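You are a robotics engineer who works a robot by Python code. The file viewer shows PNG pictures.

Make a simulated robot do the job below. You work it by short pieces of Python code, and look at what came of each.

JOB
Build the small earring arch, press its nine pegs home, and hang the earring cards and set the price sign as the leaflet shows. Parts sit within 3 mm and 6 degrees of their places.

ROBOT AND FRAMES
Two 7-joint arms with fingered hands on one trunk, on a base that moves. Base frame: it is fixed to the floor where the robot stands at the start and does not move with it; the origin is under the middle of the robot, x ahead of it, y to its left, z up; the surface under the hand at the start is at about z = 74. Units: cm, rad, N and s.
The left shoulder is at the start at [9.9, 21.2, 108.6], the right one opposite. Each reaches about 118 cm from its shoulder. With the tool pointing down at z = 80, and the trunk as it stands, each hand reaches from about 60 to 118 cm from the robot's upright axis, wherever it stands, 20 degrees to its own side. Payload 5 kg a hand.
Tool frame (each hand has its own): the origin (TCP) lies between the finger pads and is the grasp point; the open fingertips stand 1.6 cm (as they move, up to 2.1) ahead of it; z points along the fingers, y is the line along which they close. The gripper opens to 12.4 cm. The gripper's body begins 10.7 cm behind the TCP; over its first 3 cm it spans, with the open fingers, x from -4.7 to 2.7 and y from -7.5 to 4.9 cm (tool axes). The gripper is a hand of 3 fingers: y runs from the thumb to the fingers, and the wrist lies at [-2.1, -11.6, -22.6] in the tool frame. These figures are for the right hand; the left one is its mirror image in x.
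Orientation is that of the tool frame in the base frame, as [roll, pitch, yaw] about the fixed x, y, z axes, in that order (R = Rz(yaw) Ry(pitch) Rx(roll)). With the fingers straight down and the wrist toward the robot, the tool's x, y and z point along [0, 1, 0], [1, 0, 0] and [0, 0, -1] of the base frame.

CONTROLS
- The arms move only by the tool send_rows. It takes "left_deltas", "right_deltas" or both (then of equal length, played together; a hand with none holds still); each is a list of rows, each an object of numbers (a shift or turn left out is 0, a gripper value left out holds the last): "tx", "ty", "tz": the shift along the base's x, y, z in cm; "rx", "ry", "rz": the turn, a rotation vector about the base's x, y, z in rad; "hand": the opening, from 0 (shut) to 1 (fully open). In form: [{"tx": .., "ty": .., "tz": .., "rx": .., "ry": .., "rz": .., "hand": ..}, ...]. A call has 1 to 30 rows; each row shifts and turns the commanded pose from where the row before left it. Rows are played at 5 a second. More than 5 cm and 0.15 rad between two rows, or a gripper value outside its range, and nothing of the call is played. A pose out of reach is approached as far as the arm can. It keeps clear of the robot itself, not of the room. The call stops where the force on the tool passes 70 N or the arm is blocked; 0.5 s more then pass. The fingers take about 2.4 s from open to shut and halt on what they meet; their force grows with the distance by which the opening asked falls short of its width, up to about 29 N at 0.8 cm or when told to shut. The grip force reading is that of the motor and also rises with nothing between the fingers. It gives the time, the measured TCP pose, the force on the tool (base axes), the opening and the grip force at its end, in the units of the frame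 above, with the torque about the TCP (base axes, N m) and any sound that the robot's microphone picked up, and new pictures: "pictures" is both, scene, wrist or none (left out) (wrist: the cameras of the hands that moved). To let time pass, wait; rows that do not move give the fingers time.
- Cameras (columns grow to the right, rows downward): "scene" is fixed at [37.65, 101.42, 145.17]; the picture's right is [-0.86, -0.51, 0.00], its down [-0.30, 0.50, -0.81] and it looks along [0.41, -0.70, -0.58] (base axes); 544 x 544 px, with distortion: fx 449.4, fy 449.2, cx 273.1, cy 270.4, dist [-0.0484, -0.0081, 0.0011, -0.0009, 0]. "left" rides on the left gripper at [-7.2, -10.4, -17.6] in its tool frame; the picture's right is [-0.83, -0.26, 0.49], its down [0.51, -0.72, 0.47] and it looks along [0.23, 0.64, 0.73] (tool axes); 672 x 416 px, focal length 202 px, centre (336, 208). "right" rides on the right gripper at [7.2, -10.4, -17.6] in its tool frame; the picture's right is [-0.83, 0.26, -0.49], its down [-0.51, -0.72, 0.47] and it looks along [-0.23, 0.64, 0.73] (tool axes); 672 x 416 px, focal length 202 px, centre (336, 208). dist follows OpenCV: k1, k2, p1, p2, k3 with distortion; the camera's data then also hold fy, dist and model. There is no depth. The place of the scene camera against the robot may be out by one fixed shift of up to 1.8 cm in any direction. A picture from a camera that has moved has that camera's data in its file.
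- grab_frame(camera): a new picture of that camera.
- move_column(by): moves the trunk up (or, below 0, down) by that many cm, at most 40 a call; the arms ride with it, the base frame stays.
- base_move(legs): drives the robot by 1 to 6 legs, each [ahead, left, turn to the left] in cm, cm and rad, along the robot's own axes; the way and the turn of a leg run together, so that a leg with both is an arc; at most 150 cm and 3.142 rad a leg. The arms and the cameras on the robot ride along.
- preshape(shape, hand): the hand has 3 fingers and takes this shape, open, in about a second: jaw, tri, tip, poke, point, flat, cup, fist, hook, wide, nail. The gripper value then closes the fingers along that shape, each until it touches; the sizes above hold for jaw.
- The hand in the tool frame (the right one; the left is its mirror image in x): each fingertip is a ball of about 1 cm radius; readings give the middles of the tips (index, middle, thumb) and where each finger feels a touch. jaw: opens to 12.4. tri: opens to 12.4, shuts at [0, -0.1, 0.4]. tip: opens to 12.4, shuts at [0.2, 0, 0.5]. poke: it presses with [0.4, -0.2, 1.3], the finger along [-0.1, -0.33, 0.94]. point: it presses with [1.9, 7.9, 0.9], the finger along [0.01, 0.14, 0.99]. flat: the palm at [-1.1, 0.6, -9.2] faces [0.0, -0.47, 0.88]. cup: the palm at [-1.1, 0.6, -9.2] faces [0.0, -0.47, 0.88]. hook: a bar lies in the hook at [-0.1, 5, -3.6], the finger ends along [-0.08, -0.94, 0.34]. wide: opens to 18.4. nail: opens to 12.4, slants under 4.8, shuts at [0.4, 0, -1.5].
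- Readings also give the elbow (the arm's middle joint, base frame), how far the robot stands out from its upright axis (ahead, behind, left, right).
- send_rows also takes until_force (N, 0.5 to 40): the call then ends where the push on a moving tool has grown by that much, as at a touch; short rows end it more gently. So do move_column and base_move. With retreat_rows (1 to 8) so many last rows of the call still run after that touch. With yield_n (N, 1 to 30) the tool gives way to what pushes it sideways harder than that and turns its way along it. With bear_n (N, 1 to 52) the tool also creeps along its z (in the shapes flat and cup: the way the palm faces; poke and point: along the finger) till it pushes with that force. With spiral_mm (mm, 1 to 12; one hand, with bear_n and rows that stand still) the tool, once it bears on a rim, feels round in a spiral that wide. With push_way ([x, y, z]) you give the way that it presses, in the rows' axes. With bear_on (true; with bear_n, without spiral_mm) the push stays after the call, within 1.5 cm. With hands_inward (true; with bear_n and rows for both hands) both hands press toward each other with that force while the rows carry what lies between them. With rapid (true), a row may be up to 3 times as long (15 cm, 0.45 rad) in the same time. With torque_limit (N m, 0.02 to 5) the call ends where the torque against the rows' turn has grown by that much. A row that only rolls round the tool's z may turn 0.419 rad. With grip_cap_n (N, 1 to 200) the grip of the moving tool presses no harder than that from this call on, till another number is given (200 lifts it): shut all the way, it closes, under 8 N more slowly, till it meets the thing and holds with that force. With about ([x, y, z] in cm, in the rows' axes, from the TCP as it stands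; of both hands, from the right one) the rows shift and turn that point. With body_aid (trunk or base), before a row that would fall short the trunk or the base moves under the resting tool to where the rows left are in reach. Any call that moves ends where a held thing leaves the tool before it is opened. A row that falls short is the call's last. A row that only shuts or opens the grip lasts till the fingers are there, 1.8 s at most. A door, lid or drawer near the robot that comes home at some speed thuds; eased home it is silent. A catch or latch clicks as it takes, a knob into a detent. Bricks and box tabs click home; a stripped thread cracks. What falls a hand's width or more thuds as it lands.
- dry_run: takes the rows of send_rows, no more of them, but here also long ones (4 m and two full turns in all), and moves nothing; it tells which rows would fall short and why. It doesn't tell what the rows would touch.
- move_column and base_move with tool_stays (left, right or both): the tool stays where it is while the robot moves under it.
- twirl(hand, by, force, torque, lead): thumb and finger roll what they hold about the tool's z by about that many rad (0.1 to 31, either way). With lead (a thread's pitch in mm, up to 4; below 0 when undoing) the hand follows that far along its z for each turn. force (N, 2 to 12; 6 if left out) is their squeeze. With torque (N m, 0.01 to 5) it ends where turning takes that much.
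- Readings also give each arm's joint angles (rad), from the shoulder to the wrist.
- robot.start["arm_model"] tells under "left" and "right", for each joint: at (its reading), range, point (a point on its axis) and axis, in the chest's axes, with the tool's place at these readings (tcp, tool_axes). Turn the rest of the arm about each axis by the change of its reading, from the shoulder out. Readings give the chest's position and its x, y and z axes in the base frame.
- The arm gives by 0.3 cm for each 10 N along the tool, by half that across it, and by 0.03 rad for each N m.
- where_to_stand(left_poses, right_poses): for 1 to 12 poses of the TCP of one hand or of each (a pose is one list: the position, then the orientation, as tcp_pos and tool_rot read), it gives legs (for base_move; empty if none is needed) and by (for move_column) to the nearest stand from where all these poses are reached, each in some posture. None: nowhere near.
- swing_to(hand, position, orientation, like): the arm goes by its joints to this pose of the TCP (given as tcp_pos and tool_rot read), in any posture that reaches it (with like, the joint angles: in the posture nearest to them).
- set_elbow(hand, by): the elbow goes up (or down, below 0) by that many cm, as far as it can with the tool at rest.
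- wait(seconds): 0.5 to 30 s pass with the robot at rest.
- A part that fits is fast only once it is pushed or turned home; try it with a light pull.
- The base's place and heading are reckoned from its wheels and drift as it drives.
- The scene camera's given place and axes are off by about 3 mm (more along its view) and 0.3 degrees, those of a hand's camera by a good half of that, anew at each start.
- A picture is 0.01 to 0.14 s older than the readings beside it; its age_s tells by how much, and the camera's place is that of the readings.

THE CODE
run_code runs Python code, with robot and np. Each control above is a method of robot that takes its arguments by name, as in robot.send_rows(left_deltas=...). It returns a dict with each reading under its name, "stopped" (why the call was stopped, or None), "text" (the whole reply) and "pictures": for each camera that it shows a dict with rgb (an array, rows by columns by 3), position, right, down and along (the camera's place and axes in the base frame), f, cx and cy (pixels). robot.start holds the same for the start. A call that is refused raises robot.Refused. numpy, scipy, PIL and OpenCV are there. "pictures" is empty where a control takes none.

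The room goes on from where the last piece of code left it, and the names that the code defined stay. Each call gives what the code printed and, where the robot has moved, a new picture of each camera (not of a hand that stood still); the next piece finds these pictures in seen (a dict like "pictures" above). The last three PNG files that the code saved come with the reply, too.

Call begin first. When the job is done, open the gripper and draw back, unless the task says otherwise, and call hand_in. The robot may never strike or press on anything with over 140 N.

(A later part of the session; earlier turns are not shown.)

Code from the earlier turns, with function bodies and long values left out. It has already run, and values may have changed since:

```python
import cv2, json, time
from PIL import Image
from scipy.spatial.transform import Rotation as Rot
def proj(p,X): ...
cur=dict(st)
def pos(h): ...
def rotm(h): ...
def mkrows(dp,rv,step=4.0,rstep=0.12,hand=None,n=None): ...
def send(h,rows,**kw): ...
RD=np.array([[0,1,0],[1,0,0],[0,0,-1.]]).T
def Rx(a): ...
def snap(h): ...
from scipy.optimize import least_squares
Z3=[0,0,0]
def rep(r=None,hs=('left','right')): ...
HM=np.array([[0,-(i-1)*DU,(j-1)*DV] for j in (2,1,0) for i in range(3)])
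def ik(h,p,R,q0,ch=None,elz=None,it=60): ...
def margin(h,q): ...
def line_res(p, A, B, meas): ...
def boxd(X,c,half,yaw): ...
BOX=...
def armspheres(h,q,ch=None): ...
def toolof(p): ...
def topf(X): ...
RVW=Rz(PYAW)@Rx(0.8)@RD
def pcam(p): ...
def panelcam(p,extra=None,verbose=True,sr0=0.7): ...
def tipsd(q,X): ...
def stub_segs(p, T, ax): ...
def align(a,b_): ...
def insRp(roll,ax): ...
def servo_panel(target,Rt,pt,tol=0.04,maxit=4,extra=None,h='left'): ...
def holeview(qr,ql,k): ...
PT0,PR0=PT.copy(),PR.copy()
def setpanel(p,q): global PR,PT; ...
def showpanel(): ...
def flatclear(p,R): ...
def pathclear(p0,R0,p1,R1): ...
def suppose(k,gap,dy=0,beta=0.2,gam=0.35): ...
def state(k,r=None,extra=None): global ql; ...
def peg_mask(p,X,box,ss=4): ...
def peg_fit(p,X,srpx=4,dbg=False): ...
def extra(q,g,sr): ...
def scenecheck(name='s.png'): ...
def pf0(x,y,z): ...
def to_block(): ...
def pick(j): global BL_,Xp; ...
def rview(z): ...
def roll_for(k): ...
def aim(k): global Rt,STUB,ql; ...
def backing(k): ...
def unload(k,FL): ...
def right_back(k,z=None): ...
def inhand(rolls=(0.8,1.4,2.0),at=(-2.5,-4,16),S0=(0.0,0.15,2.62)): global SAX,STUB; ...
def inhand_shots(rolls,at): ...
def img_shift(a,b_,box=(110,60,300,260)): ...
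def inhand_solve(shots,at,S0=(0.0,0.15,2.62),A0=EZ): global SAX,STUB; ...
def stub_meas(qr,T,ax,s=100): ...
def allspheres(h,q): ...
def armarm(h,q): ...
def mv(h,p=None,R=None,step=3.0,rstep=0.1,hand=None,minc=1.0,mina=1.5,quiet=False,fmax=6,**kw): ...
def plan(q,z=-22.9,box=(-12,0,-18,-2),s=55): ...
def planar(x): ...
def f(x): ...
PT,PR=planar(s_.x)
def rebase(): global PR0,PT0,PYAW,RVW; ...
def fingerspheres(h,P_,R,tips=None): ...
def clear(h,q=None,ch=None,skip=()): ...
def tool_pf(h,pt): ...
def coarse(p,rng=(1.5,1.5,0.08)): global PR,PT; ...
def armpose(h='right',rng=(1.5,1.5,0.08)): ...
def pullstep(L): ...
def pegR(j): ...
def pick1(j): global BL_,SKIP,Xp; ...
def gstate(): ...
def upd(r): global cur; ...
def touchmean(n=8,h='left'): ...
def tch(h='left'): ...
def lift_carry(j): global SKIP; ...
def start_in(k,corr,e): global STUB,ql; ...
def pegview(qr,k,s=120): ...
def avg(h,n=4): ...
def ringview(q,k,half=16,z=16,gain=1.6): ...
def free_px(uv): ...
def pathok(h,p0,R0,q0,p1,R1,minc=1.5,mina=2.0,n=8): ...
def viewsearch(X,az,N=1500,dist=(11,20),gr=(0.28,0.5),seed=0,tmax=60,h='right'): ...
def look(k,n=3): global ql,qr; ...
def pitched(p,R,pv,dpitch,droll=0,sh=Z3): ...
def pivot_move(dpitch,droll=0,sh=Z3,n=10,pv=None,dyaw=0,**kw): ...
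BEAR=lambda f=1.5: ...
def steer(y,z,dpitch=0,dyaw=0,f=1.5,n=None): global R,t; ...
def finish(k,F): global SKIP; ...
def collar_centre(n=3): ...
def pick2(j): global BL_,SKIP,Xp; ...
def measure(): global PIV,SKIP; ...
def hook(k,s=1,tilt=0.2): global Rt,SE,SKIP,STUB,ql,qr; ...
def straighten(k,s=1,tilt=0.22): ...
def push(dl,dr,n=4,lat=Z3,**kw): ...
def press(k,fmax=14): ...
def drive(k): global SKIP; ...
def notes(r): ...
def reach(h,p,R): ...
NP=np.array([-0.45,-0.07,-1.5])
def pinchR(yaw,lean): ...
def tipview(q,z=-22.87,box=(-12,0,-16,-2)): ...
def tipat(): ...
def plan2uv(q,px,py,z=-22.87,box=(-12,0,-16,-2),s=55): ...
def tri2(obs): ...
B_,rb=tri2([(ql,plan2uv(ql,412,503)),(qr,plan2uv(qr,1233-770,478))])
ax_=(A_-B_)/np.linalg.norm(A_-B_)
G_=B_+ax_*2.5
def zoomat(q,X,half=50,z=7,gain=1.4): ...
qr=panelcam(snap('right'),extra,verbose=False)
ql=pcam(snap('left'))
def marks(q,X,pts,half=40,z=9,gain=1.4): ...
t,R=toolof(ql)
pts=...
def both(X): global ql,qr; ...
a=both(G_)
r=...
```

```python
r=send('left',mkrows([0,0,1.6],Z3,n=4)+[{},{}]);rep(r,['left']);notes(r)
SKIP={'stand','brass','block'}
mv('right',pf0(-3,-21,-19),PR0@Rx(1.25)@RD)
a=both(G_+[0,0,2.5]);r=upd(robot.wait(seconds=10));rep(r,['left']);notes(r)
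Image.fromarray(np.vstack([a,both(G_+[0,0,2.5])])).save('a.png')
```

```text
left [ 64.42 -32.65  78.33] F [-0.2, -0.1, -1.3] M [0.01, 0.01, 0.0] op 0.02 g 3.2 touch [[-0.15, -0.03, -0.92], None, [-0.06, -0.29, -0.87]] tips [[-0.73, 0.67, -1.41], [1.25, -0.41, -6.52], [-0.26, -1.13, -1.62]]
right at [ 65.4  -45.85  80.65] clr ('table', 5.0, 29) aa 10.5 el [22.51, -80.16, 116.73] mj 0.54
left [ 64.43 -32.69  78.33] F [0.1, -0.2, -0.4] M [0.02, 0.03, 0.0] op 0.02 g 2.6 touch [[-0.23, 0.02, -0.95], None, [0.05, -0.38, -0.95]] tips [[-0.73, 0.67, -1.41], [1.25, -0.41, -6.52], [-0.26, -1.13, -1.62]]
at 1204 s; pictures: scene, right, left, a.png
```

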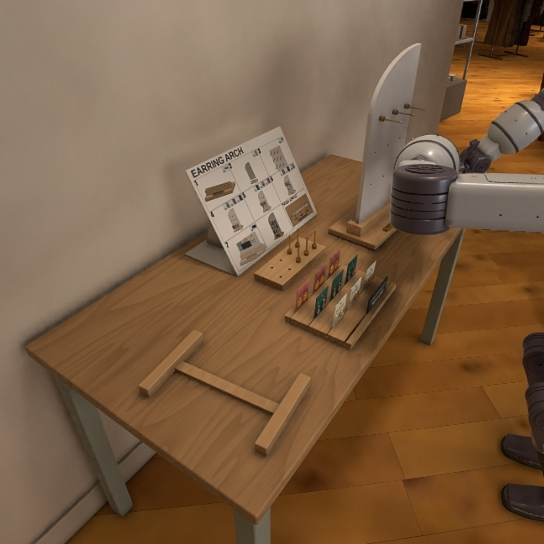

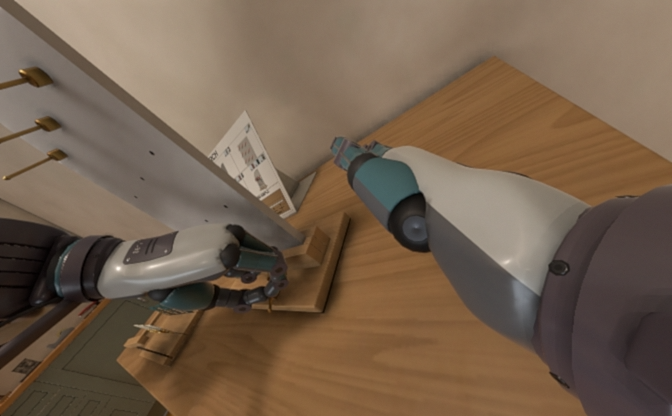

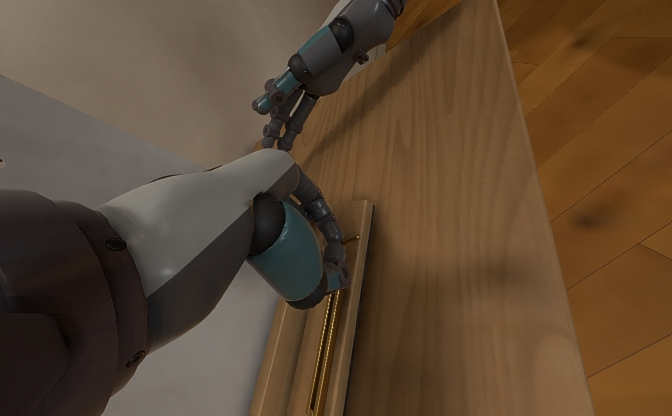

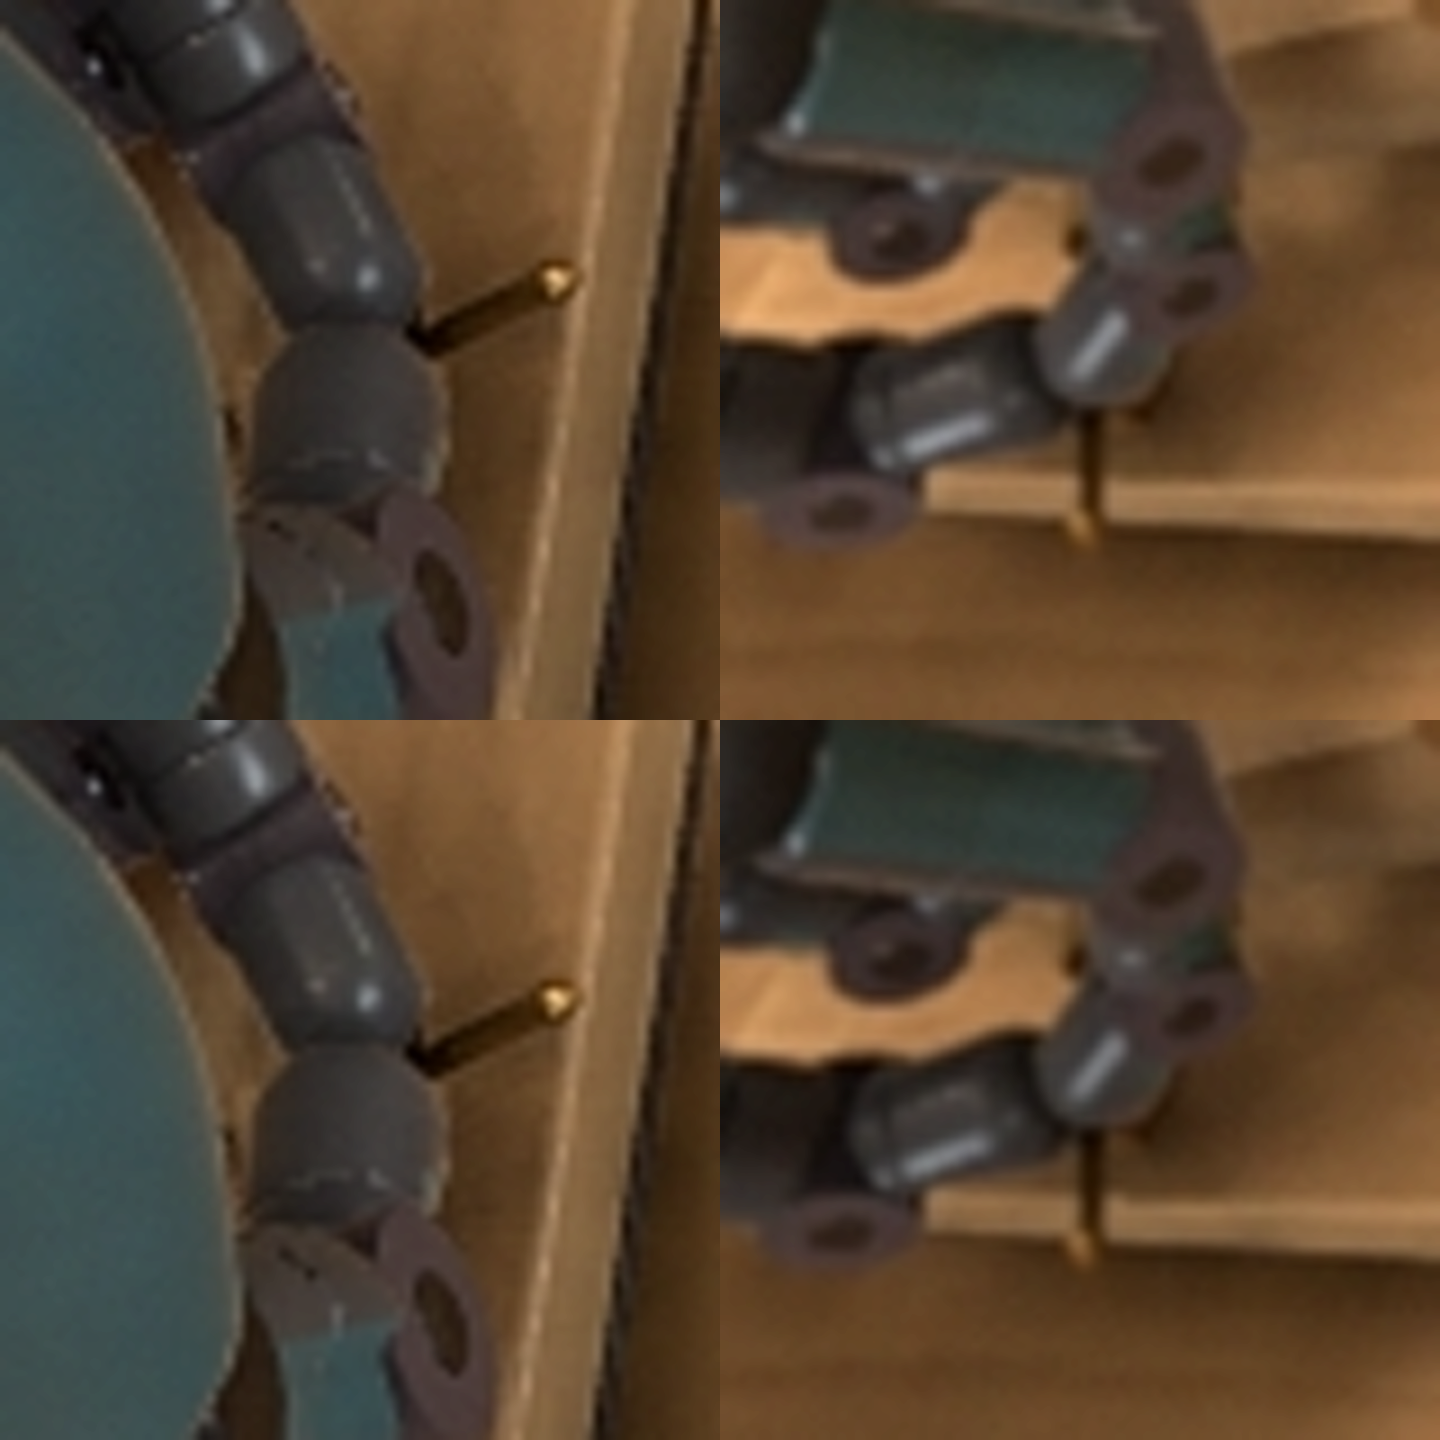

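```python
r=send('left',[dict(hand=0.0),{},{},{},{}],grip_cap_n=12);rep(r,['left']);notes(r)
r=upd(robot.wait(seconds=3));rep(r,['left']);notes(r)
Image.fromarray(both(G_+[0,0,2.5])).save('a.png')
for roll in (0,0.3,0.6,0.9):
    Rl=Rx(roll)@pinchR(-np.pi/2,0.3);print(roll,Rl[:,2].round(2),reach('left',pf0(*(HM[6]+[-4.7,0,0]-Rl@NP)),PR0@Rl))
```

```text
left [ 64.43 -32.69  78.33] F [0.4, 0.1, 0.2] M [0.01, 0.01, 0.0] op 0.02 g 5.5 touch [[-0.3, 0.03, -0.76], None, [-0.44, -0.26, -0.75]] tips [[-0.73, 0.67, -1.41], [1.26, -0.24, -6.87], [-0.32, -0.98, -1.63]]
left [ 64.43 -32.69  78.33] F [0.0, 0.0, -0.3] M [-0.01, 0.02, -0.01] op 0.02 g 5.7 touch [[-0.33, -0.01, -0.92], None, [-0.35, -0.28, -0.85]] tips [[-0.73, 0.67, -1.41], [1.26, -0.24, -6.87], [-0.32, -0.98, -1.63]]
0 [ 0.3   0.   -0.96] ('e 0.0000', array([0.7 , 0.91, 0.85, 0.68, 1.06, 1.24, 2.27]), ('panel', 2.3, 15), array([ 46.,  34., 116.]), 'aa 28.4', 'every row is in reach')
0.3 [ 0.3   0.28 -0.91] ('e 0.0000', array([0.61, 0.78, 0.8 , 0.71, 1.21, 1.03, 2.42]), ('peg0', -0.7, 14), array([ 48.,  29., 120.]), 'aa 26.8', 'every row is in reach')
0.6 [ 0.3   0.54 -0.79] ('e 0.0000', array([0.53, 0.64, 0.73, 0.75, 1.28, 0.83, 2.49]), ('peg0', -0.6, 12), array([ 50.,  22., 124.]), 'aa 24.4', 'every row is in reach')
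0.9 [ 0.3   0.75 -0.59] ('e 0.0000', array([0.48, 0.48, 0.65, 0.82, 1.31, 0.64, 2.52]), ('peg1', -2.2, 12), array([ 51.,  15., 126.]), 'aa 22.6', 'every row is in reach')
at 1209 s; pictures: scene, a.png
```

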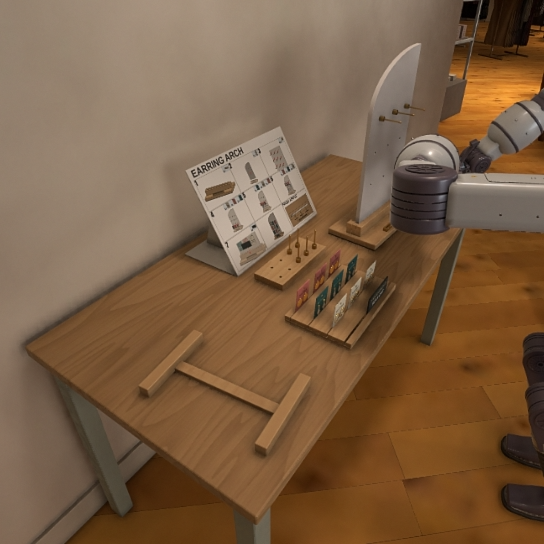

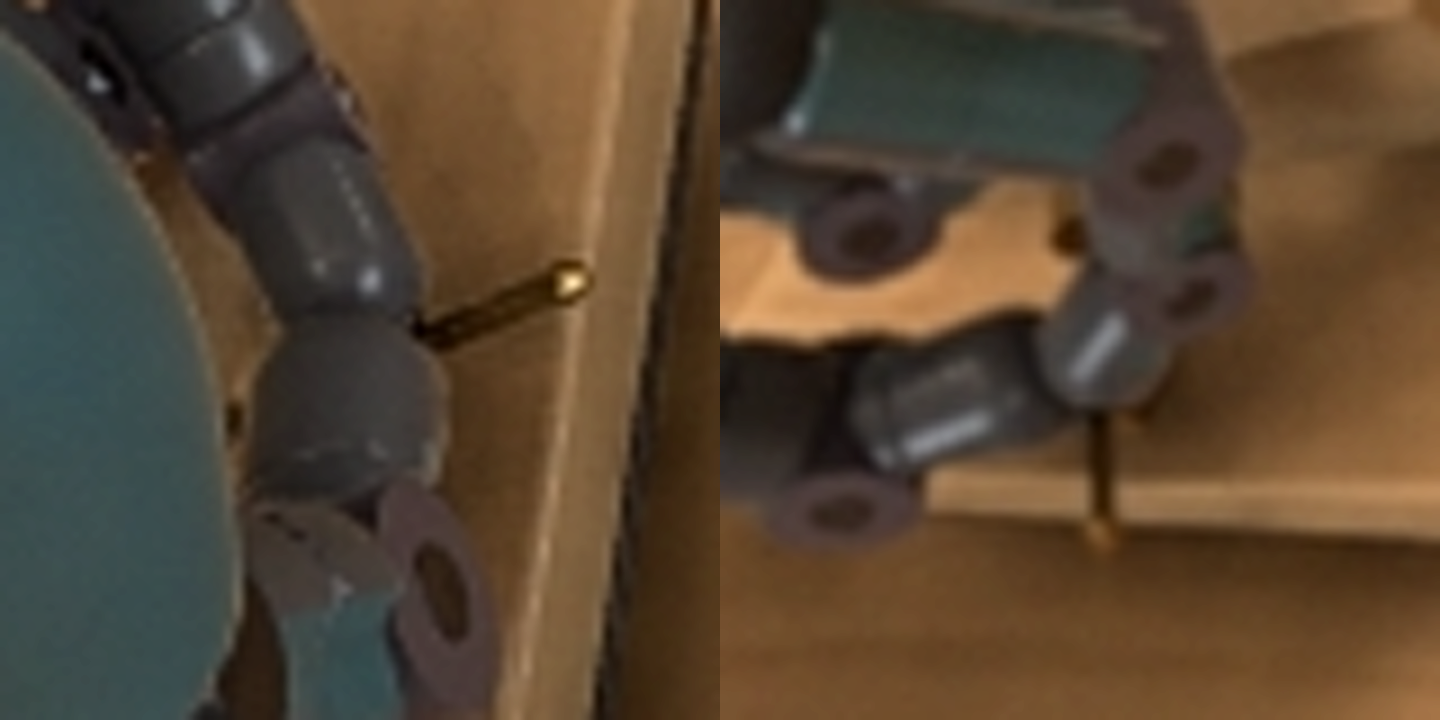

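```python
NP=np.array([-0.35,-0.14,-0.85])
for roll in (-0.3,-0.6,-0.9):
    Rl=Rx(roll)@pinchR(-np.pi/2,0.1);print(roll,Rl[:,2].round(2),reach('left',pf0(*(HM[6]+[-4.7,0,0]-Rl@NP)),PR0@Rl))
SKIP={'stand','brass','block'}
Rl=pinchR(-1.2,0.2);mv('left',pf0(*(np.array([-8.5,-6,-17.5])-Rl@NP)),PR0@Rl,step=1.0,rstep=0.05)
SKIP=set()
Rl=Rx(-0.3)@pinchR(-1.5,0.15);mv('left',pf0(*(np.array([-8,5,-15])-Rl@NP)),PR0@Rl,step=1.2,rstep=0.05);print(tch())
Rl=Rx(-0.6)@pinchR(-np.pi/2,0.1);mv('left',pf0(*(HM[6]+[-7,0,-1]-Rl@NP)),PR0@Rl,step=1.2,rstep=0.05);print(tch())
mv('right',pf0(-1,-18,-17.5),RVW)
qr=panelcam(snap('right'),extra);p=snap('left');ql=panelcam(p,extra);print(extra.used)
Image.fromarray(np.hstack([zoomat(ql,HM[6]+[-5,0,-1],50,7),zoomat(qr,HM[6]+[-5,0,-1],50,7)])).save('a.png')
```

```text
-0.3 [ 0.1  -0.29 -0.95] ('e 0.0000', array([0.91, 0.95, 1.05, 0.81, 0.71, 1.16, 2.01]), ('panel', 0.2, 15), array([ 45.,  36., 108.]), 'aa 30.1', 'every row is in reach')
-0.6 [ 0.1  -0.56 -0.82] ('e 0.0000', array([1.15, 0.99, 1.26, 0.84, 0.53, 1.17, 1.78]), ('panel', 1.0, 15), array([42., 37., 99.]), 'aa 31.5', 'every row is in reach')
-0.9 [ 0.1  -0.78 -0.62] ('e 0.0000', array([1.44, 0.93, 1.56, 0.89, 0.45, 1.08, 1.64]), ('cards', 1.7, 9), array([38., 34., 88.]), 'aa 31.8', 'every row is in reach')
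left at [ 62.8  -29.95  81.46] clr ('peg0', 4.4, 12) aa 13.9 el [50.79, 24.33, 110.89] mj 0.61
left at [ 64.79 -19.72  84.01] clr ('panel', 4.2, 15) aa 26.5 el [43.94, 36.28, 104.69] mj 0.68
[[-0.2, -0.01, -0.74], None, [-0.26, -0.28, -0.79]]
left at [ 66.39 -17.43  88.64] clr ('panel', 2.9, 15) aa 31.6 el [40.56, 37.99, 97.46] mj 0.58
[[-0.3, 0.0, -0.66], None, [-0.35, -0.29, -0.8]]
right at [ 67.87 -43.18  82.36] clr ('panel', 5.9, 35) aa 26.2 el [20.14, -80.8, 114.6] mj 0.39
right holes [3, 4, 5, 6, 7, 8] res 0.71 [ 0.088 -0.119 -0.066] [-3.3  1.4 -0.9]
left holes [] res 0.18 [ 0.064 -0.088 -0.165] [-2.6 -2.8 -0.4]
[0, 1, 2, 'L9', 'R8']
at 1218 s; pictures: scene, right, left, a.png
```

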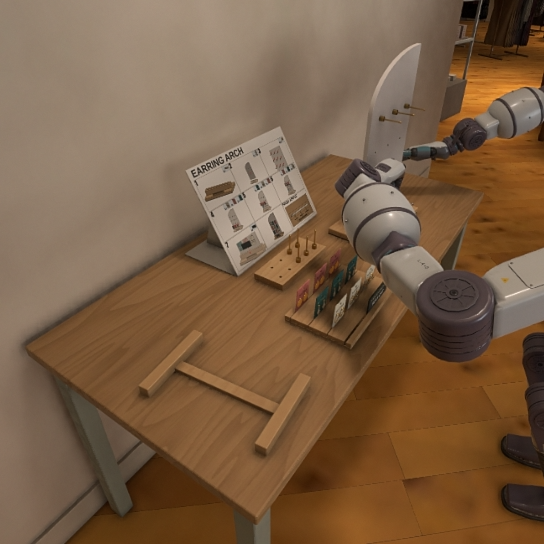

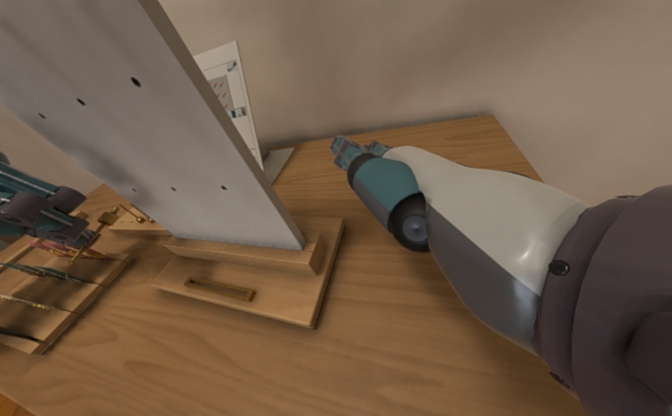

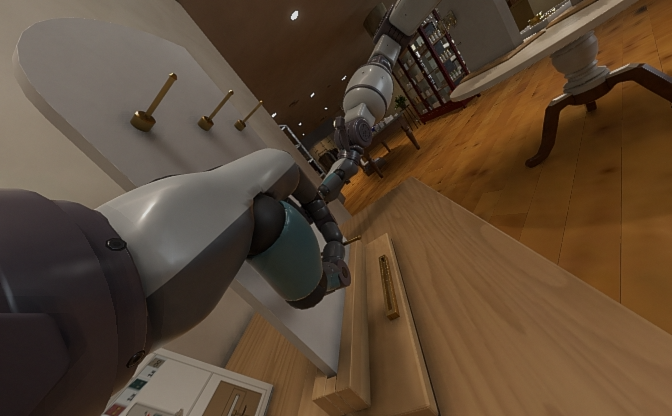

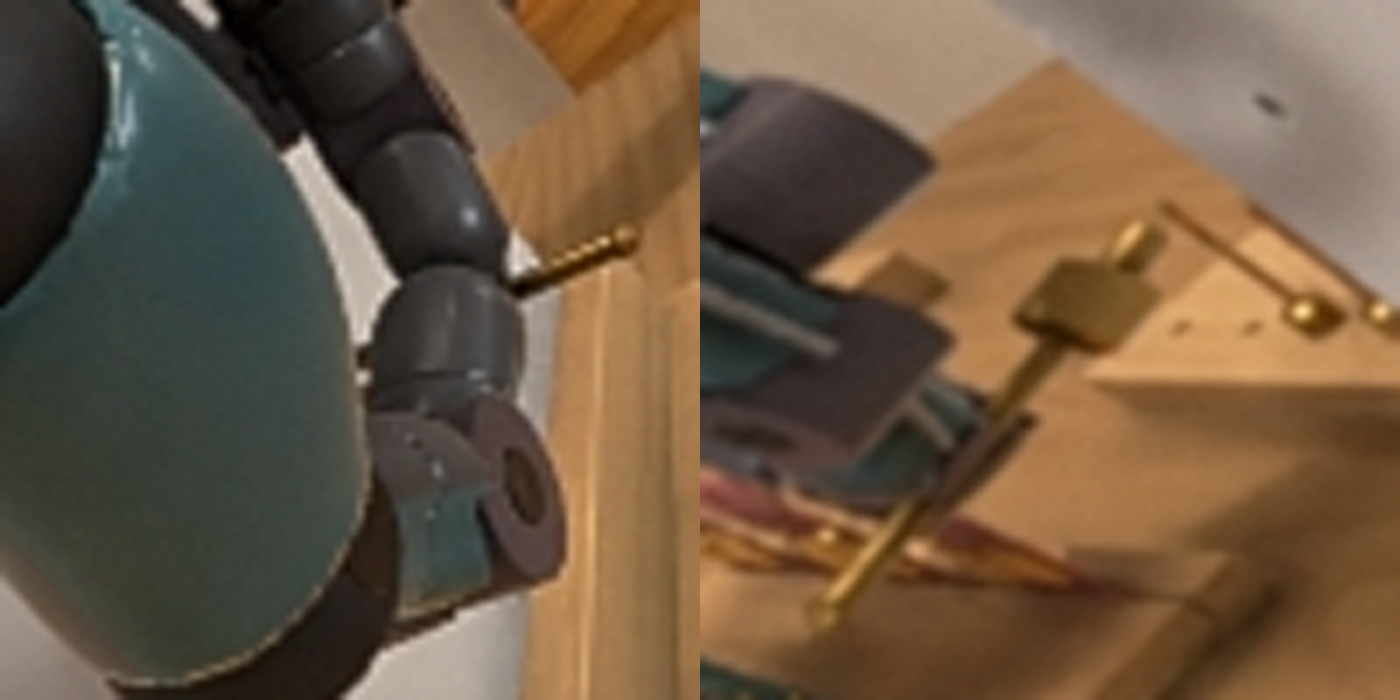

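```python
def z2uv(q,X,px,half,z): return proj(q,X)[0].astype(int)-half+(np.array(px,float)+0.5)/z-0.5
Xc=HM[6]+[-5,0,-1]
t,R=toolof(ql)
o_r=[z2uv(qr,Xc,p_,50,7) for p_ in ((119,620),(449,226))];o_l=[z2uv(ql,Xc,p_,50,7) for p_ in ((630,238),(515,287))]
def f(x):
    u=np.array([1,x[3],x[4]]);u/=np.linalg.norm(u);T=t+R@x[:3];U=R@u
    P_=x[:3]+u*((NP-x[:3])@u)
    return np.concatenate([(proj(qr,T)[0]-o_r[0])/0.4,(proj(qr,T+U*7.05)[0]-o_r[1])/0.4,(proj(ql,T)[0]-o_l[0])/0.3,line_res(ql,T,T+U,[(0,*o_l[1],1)])/0.2,(P_-(NP+[-0.12,0.03,0.05]))/0.08])
s_=least_squares(f,[-2.8,-0.1,-0.8,0,0]);print(s_.x,s_.fun.round(1))
SAX=np.array([1,*s_.x[3:]]);SAX/=np.linalg.norm(SAX);STUB=s_.x[:3]+SAX*7.05;TAIL=s_.x[:3].copy();print(STUB,SAX,'panel',t+R@STUB-HM[6],R@SAX)
r=upd(robot.wait(seconds=0.5));print(tch())
```

```text
[-3.081 -0.339 -0.542  0.037 -0.106] [ 0.1  0.6  0.5 -1.7  0.3 -1.   0.3  1.6 -1.6 -0.4]
[ 3.924 -0.078 -1.286] [ 0.994  0.037 -0.106] panel [-2.518  0.365 -0.425] [0.978 0.092 0.189]
[[-0.17, 0.03, -0.68], None, [-0.32, -0.33, -0.77]]
at 1219 s; pictures: scene
```

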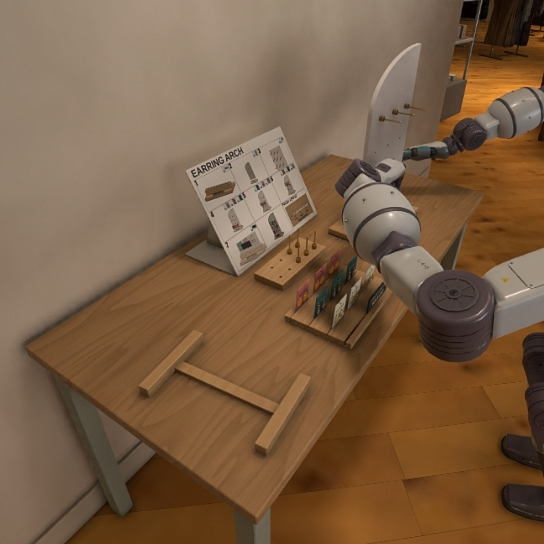

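```python
def nailR(roll,tilt):
    R=Rx(roll)@pinchR(-np.pi/2,0);R=align(R@SAX,np.array([1.,0,0]))@R
    dd=np.array([0,np.sin(roll),-np.cos(roll)]);return Rot.from_rotvec(np.cross([1.,0,0],dd)*tilt).as_matrix()@R,dd
for roll in (-0.75,-0.9,-1.0):
    for tilt,dep in ((0.22,0),(0.03,0.45)):
        Rl,dd=nailR(roll,tilt);p1=pf0(*(HM[6]+[dep,0,0]-Rl@STUB));q,e,pts=ik('left',p1,PR0@Rl,cur['left_joint angles']);S_,r_=armspheres('left',q);F,rf=fingerspheres('left',p1,PR0@Rl)
        print(roll,tilt,'arm',(boxd(S_,*BOX['panel'])-r_)[-4:].round(1),'fing',(boxd(F,*BOX['panel'])-rf).min().round(1),'cards',(boxd(S_,*BOX['cards'])-r_).min().round(1),'table',(boxd(S_,*BOX['table'])-r_).min().round(1),pts[3].round(0),margin('left',q).min().round(2))
print(BOX['cards'])
SKIP=set()
V=viewsearch(HM[6],(-0.1,0.7),dist=(13,24),gr=(0.5,0.85),tmax=12);print(len(V))
V=sorted(V,key=lambda v:-v['res']/(1+v['ang']))
for i,v in enumerate(V[:10]):
    print(i,topf(v['p']).round(1),'az %.2f g %.2f D %.1f res %.1f ang %.2f'%(v['a'],v['g'],v['D'],v['res'],v['ang']),v['uv'].round(),pathok('right',pos('right'),rotm('right'),cur['right_joint angles'],v['p'],v['R']) is not None)
```

```text
-0.75 0.22 arm [12.2 14.1  6.7 -0.2] fing -1.9 cards 6.6 table 15.2 [45. 30. 96.] 0.28
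-0.75 0.03 arm [12.2 14.5  6.8 -0.2] fing -0.8 cards 6.5 table 15.1 [43. 33. 95.] 0.36
-0.9 0.22 arm [13.  14.9  7.5  0.9] fing -1.2 cards 3.4 table 12.0 [44. 29. 93.] 0.2
-0.9 0.03 arm [13.1 15.1  7.6  0.9] fing -0.8 cards 3.1 table 11.7 [42. 32. 92.] 0.26
-1.0 0.22 arm [13.3 15.2  7.9  1.5] fing -1.2 cards 1.2 table 9.8 [44. 29. 91.] 0.15
-1.0 0.03 arm [13.4 15.3  8.   1.5] fing -0.4 cards 0.8 table 9.4 [41. 31. 90.] 0.2
(array([65.058, 16.814, 78.   ]), [9.5, 13, 4.6], np.float64(-0.079))
1
0 [-14.2   8.7 -24.3] az -0.02 g 0.83 D 22.3 res 13.3 ang 0.96 [482.  45.] False
at 1219 s; pictures: none, as the robot has not moved
```

```python
k=6;SKIP={'panel'}
Rl,dd=nailR(-0.85,-0.24);X=HM[k]-dd*0.25
mv('left',pf0(*(X+[-2,0,0]-Rl@STUB)),PR0@Rl,step=1.0,rstep=0.05,minc=0.5)
mv('right',pf0(-3,-17,-18.5),RVW,quiet=True)
p=snap('left');ql=panelcam(p,extra);print(extra.used,tch())
ql=servo_panel(X+[-0.7,0,0],Rl,STUB,extra=extra,tol=0.08,maxit=3)
a=look(k,2);t,R=toolof(ql);T=t+R@STUB
def pegoverlay(q,t,R,half=34,z=11):
    X0=t+R@(STUB-SAX*3);im=zoomat(q,X0,half,z).copy();o=proj(q,X0)[0].astype(int)-half;U=R@SAX;T=t+R@STUB
    e=np.cross(T-q['position'],U);e/=np.linalg.norm(e)
    for s0,s1,rad in ((0,1,0.285),(1,2.17,0.675),(2.17,7.05,0.19)):
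        for s in np.arange(s0,s1+0.01,0.25):
            for sg in (-1,1):
                uv=(proj(q,T-U*s+e*sg*rad)[0]-o+0.5)*z;cv2.circle(im,(int(uv[0]),int(uv[1])),1,(0,255,255),-1)
    return im
Image.fromarray(a).save('a.png');Image.fromarray(np.hstack([pegoverlay(qr,t,R),pegoverlay(ql,t,R)])).save('b.png');print(T-HM[k],R@SAX,tch(),cur['t'])
```

```text
left at [ 67.12 -18.14  89.43] clr ('cards', 3.2, 9) aa 25.8 el [37.78, 36.49, 90.67] mj 0.42
left holes [] res 0.29 [-0.114  0.006 -0.169] [-3.1  2.3  0.3]
[0, 'L9', 'R7'] [[-0.15, 0.04, -0.73], None, [-0.27, -0.34, -0.86]]
servo err [-0.035  0.068 -0.072] [-1.2 -0.7  3.4] 1 sd [0.072 0.067 0.073]
[-0.665  0.12   0.237] [0.972 0.175 0.156] [[-0.2, -0.03, -0.75], None, [-0.33, -0.25, -0.8]] 1223.2
at 1223 s; pictures: scene, right, left, a.png, b.png
```

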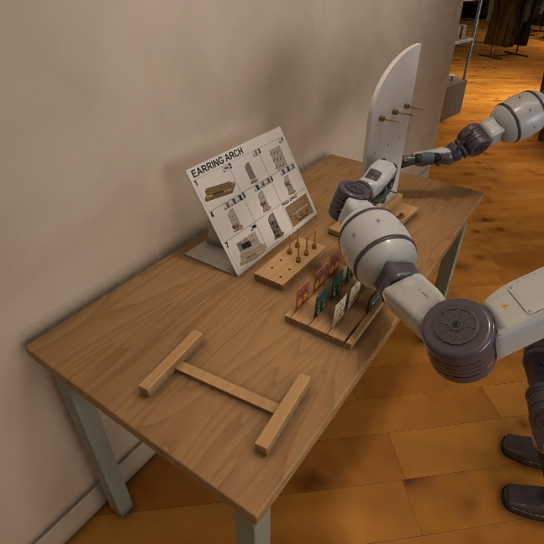

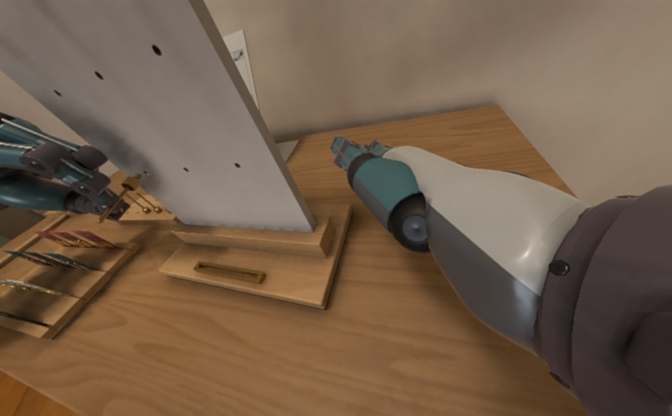

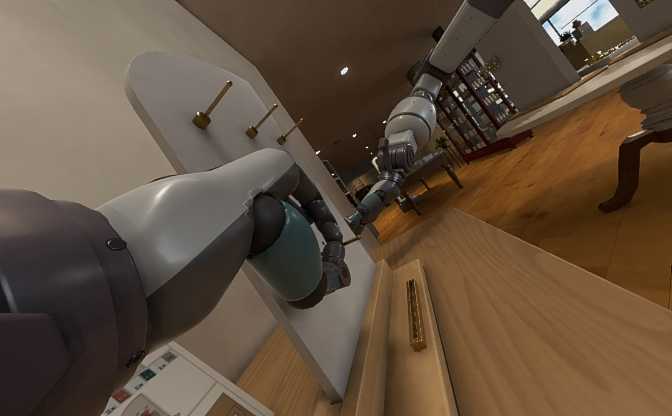

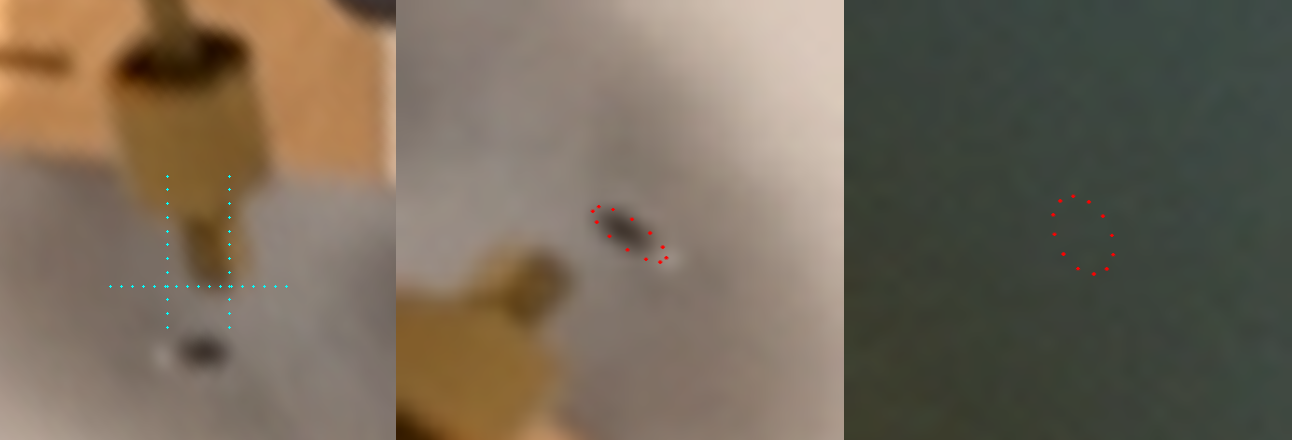

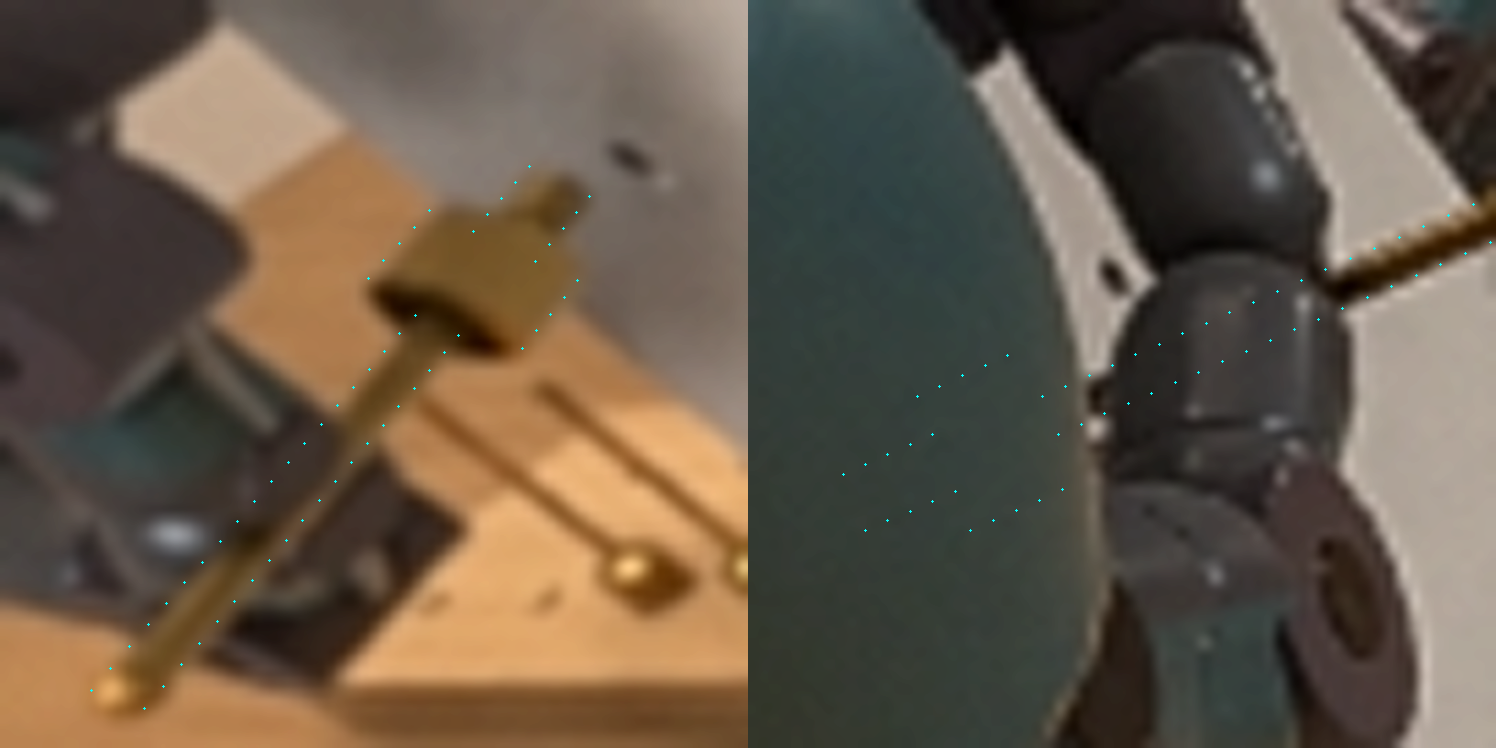

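```python
SE=STUB.copy()
r=send('left',mkrows(PR@np.array([0.45,0.05,-0.05]),Z3,n=5))
r=send('left',[{}]*6,**BEAR(1.0));state(k,r,extra)
r=send('left',[{}]*4,**BEAR(1.2));state(k,r,extra)
def look2(k):
    a=look(k,3);t,R=toolof(ql);print('SE',t+R@SE-HM[k]);return np.hstack([a[:,:844],cv2.resize(pegoverlay(qr,t,R),(440,440))])
Image.fromarray(look2(k)).save('a.png');print(cur['t'],qr['position'])
```

```text
depth [-0.06  0.15  0.19] FL [-0.5 -0.5  1. ] FR [-0.1 -0.   0.3] lean [-0.  0.] sh [-0.05 -0.02] op 0.02 touch [[-0.19, 0.01, -0.76], None, [-0.39, -0.35, -0.81]]
depth [0.06 0.16 0.19] FL [-0.4  0.5 -0.5] FR [0.3 0.  0.5] lean [10.  0.] sh [0.05 0.02] op 0.02 touch [[-0.25, 0.01, -0.67], None, [-0.29, -0.36, -0.84]]
SE [0.057 0.157 0.19 ]
1228.4 [-13.653 -24.395  -1.252]
at 1228 s; pictures: scene, left, a.png
```

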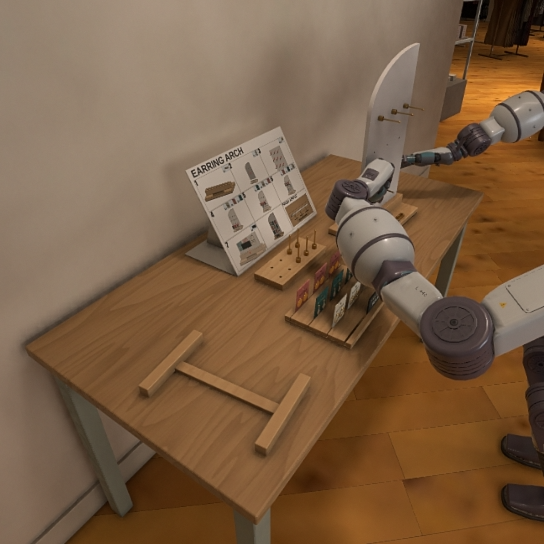

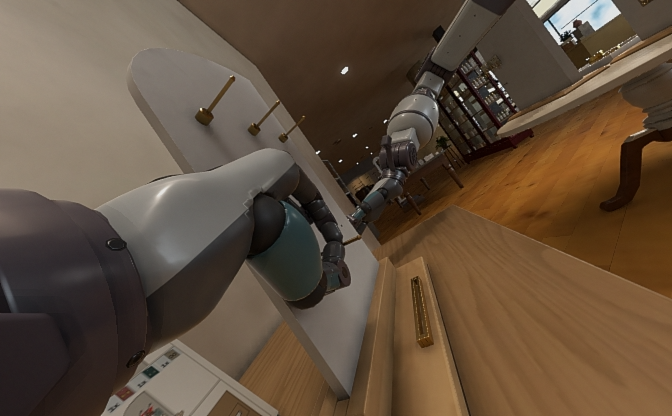

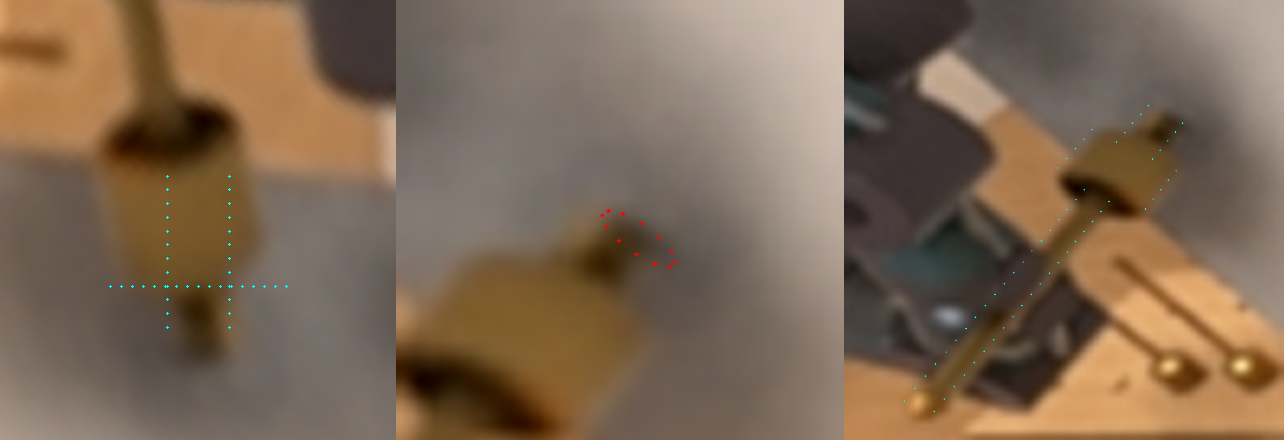

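```python
steer(0.05,0.07,n=4,f=1.3);a=look2(k)
steer(-0.05,-0.03,n=4,f=1.5);b=look2(k)
Image.fromarray(np.vstack([a,b])).save('a.png');print(cur['t'])
```

```text
depth [ 0.06 -0.03  0.07] FL [ 0.5 -0.1 -0.3] FR [ 0.  -0.6 -0.8] lean [19.  1.] sh [0.3  0.01] op 0.02 touch [[-0.23, -0.02, -0.73], None, [-0.37, -0.31, -0.82]]
SE [ 0.056 -0.026  0.068] [ 0.142 -0.746 -0.651]
SE [ 0.056 -0.026  0.068]
depth [ 0.21 -0.06  0.08] FL [-1.2 -0.5 -0.3] FR [-0.8  0.4 -0.2] lean [26.  2.] sh [ 0.64 -0.06] op 0.02 touch [[-0.23, -0.03, -0.67], None, [-0.16, -0.38, -0.79]]
SE [ 0.206 -0.061  0.082] [ 0.147 -0.745 -0.65 ]
SE [ 0.206 -0.061  0.082]
1232.2
at 1232 s; pictures: scene, left, a.png
```

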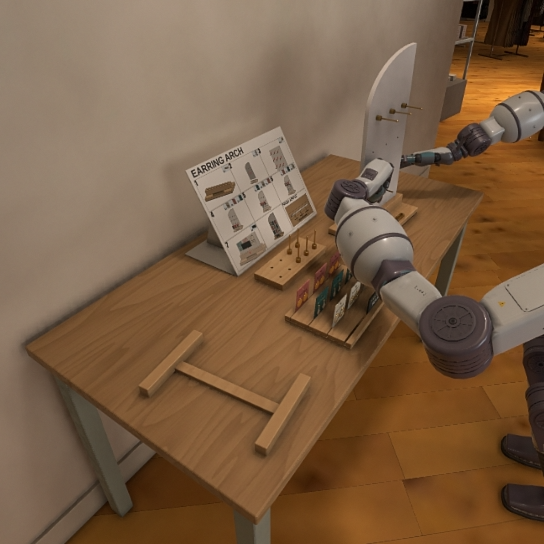

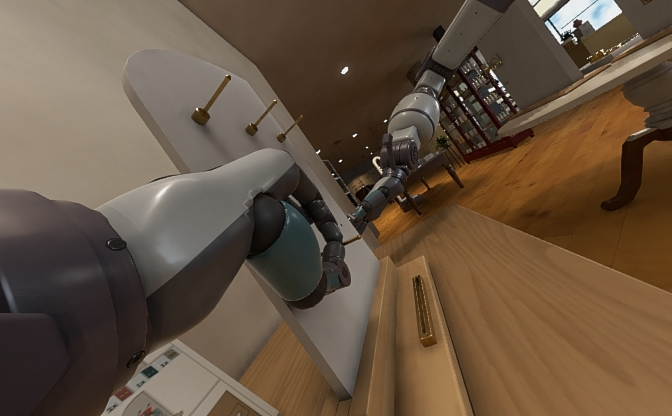

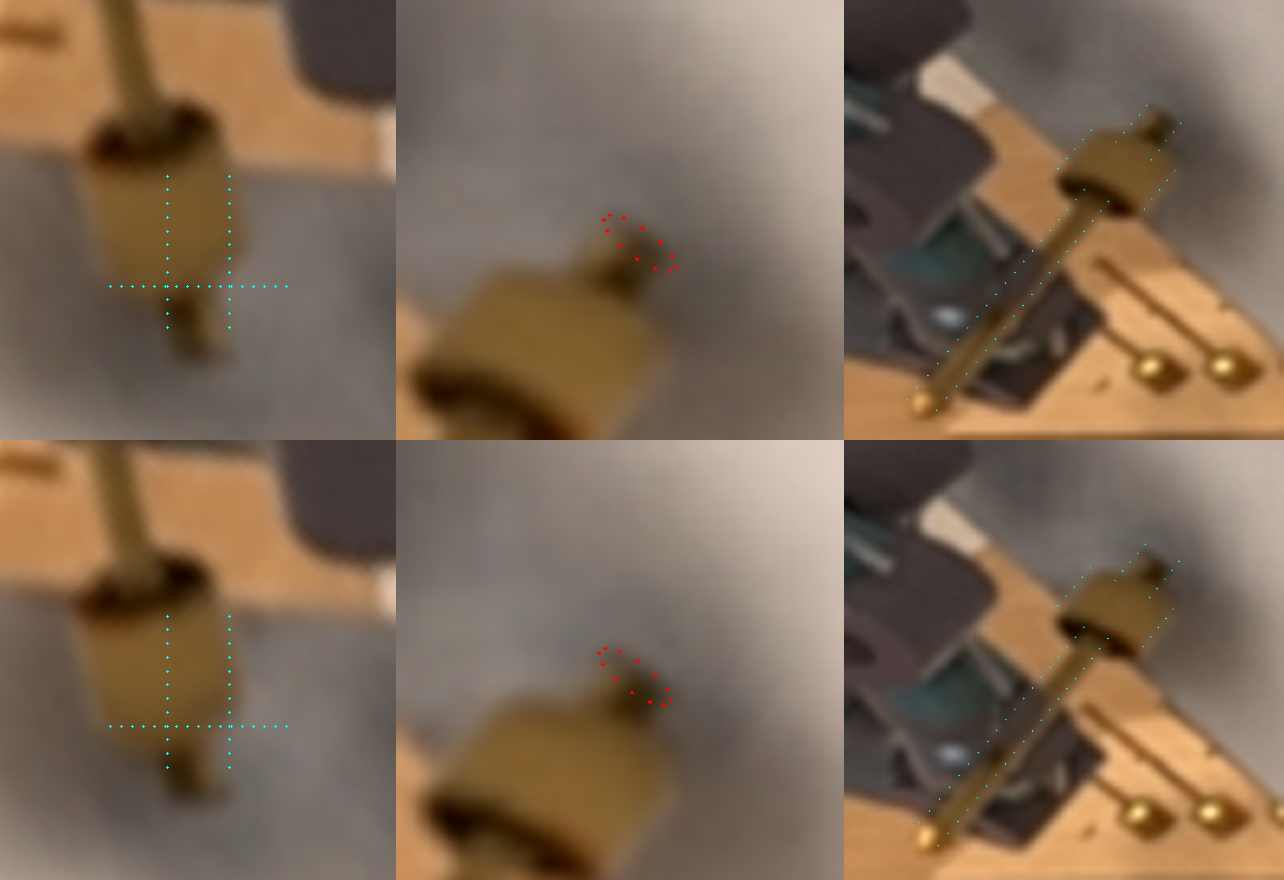

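```python
steer(-0.08,0.0,dpitch=0.09*dd[2],dyaw=0.09*dd[1],n=8,f=2.0);a=look2(k)
steer(-0.06,0.02,dpitch=0.07*dd[2],dyaw=0.07*dd[1],n=8,f=2.8);b=look2(k);print(toolof(ql)[1]@SAX,clear('left'))
Image.fromarray(np.vstack([a,b])).save('a.png');print(cur['t'])
```

```text
depth [ 0.22  0.01 -0.11] FL [-1.8 -0.4 -0.7] FR [-0.2  0.1 -0.5] lean [27.  1.] sh [ 0.58 -0.02] op 0.02 touch [[-0.2, -0.02, -0.7], None, [-0.21, -0.32, -0.81]]
SE [ 0.221  0.012 -0.108] [ 0.054 -0.751 -0.658]
SE [ 0.221  0.012 -0.108]
depth [ 0.22  0.13 -0.06] FL [-1.7 -0.8 -0.7] FR [ 0.1 -0.9 -1.1] lean [ 25. -21.] sh [ 0.55 -0.3 ] op 0.02 touch [[-0.17, 0.02, -0.7], None, [-0.19, -0.26, -0.75]]
SE [ 0.219  0.134 -0.062] [ 0.006 -0.753 -0.658]
SE [ 0.219  0.134 -0.062]
[0.994 0.077 0.081] ('panel', 0.6, 15)
1238.0
at 1238 s; pictures: scene, left, a.png
```

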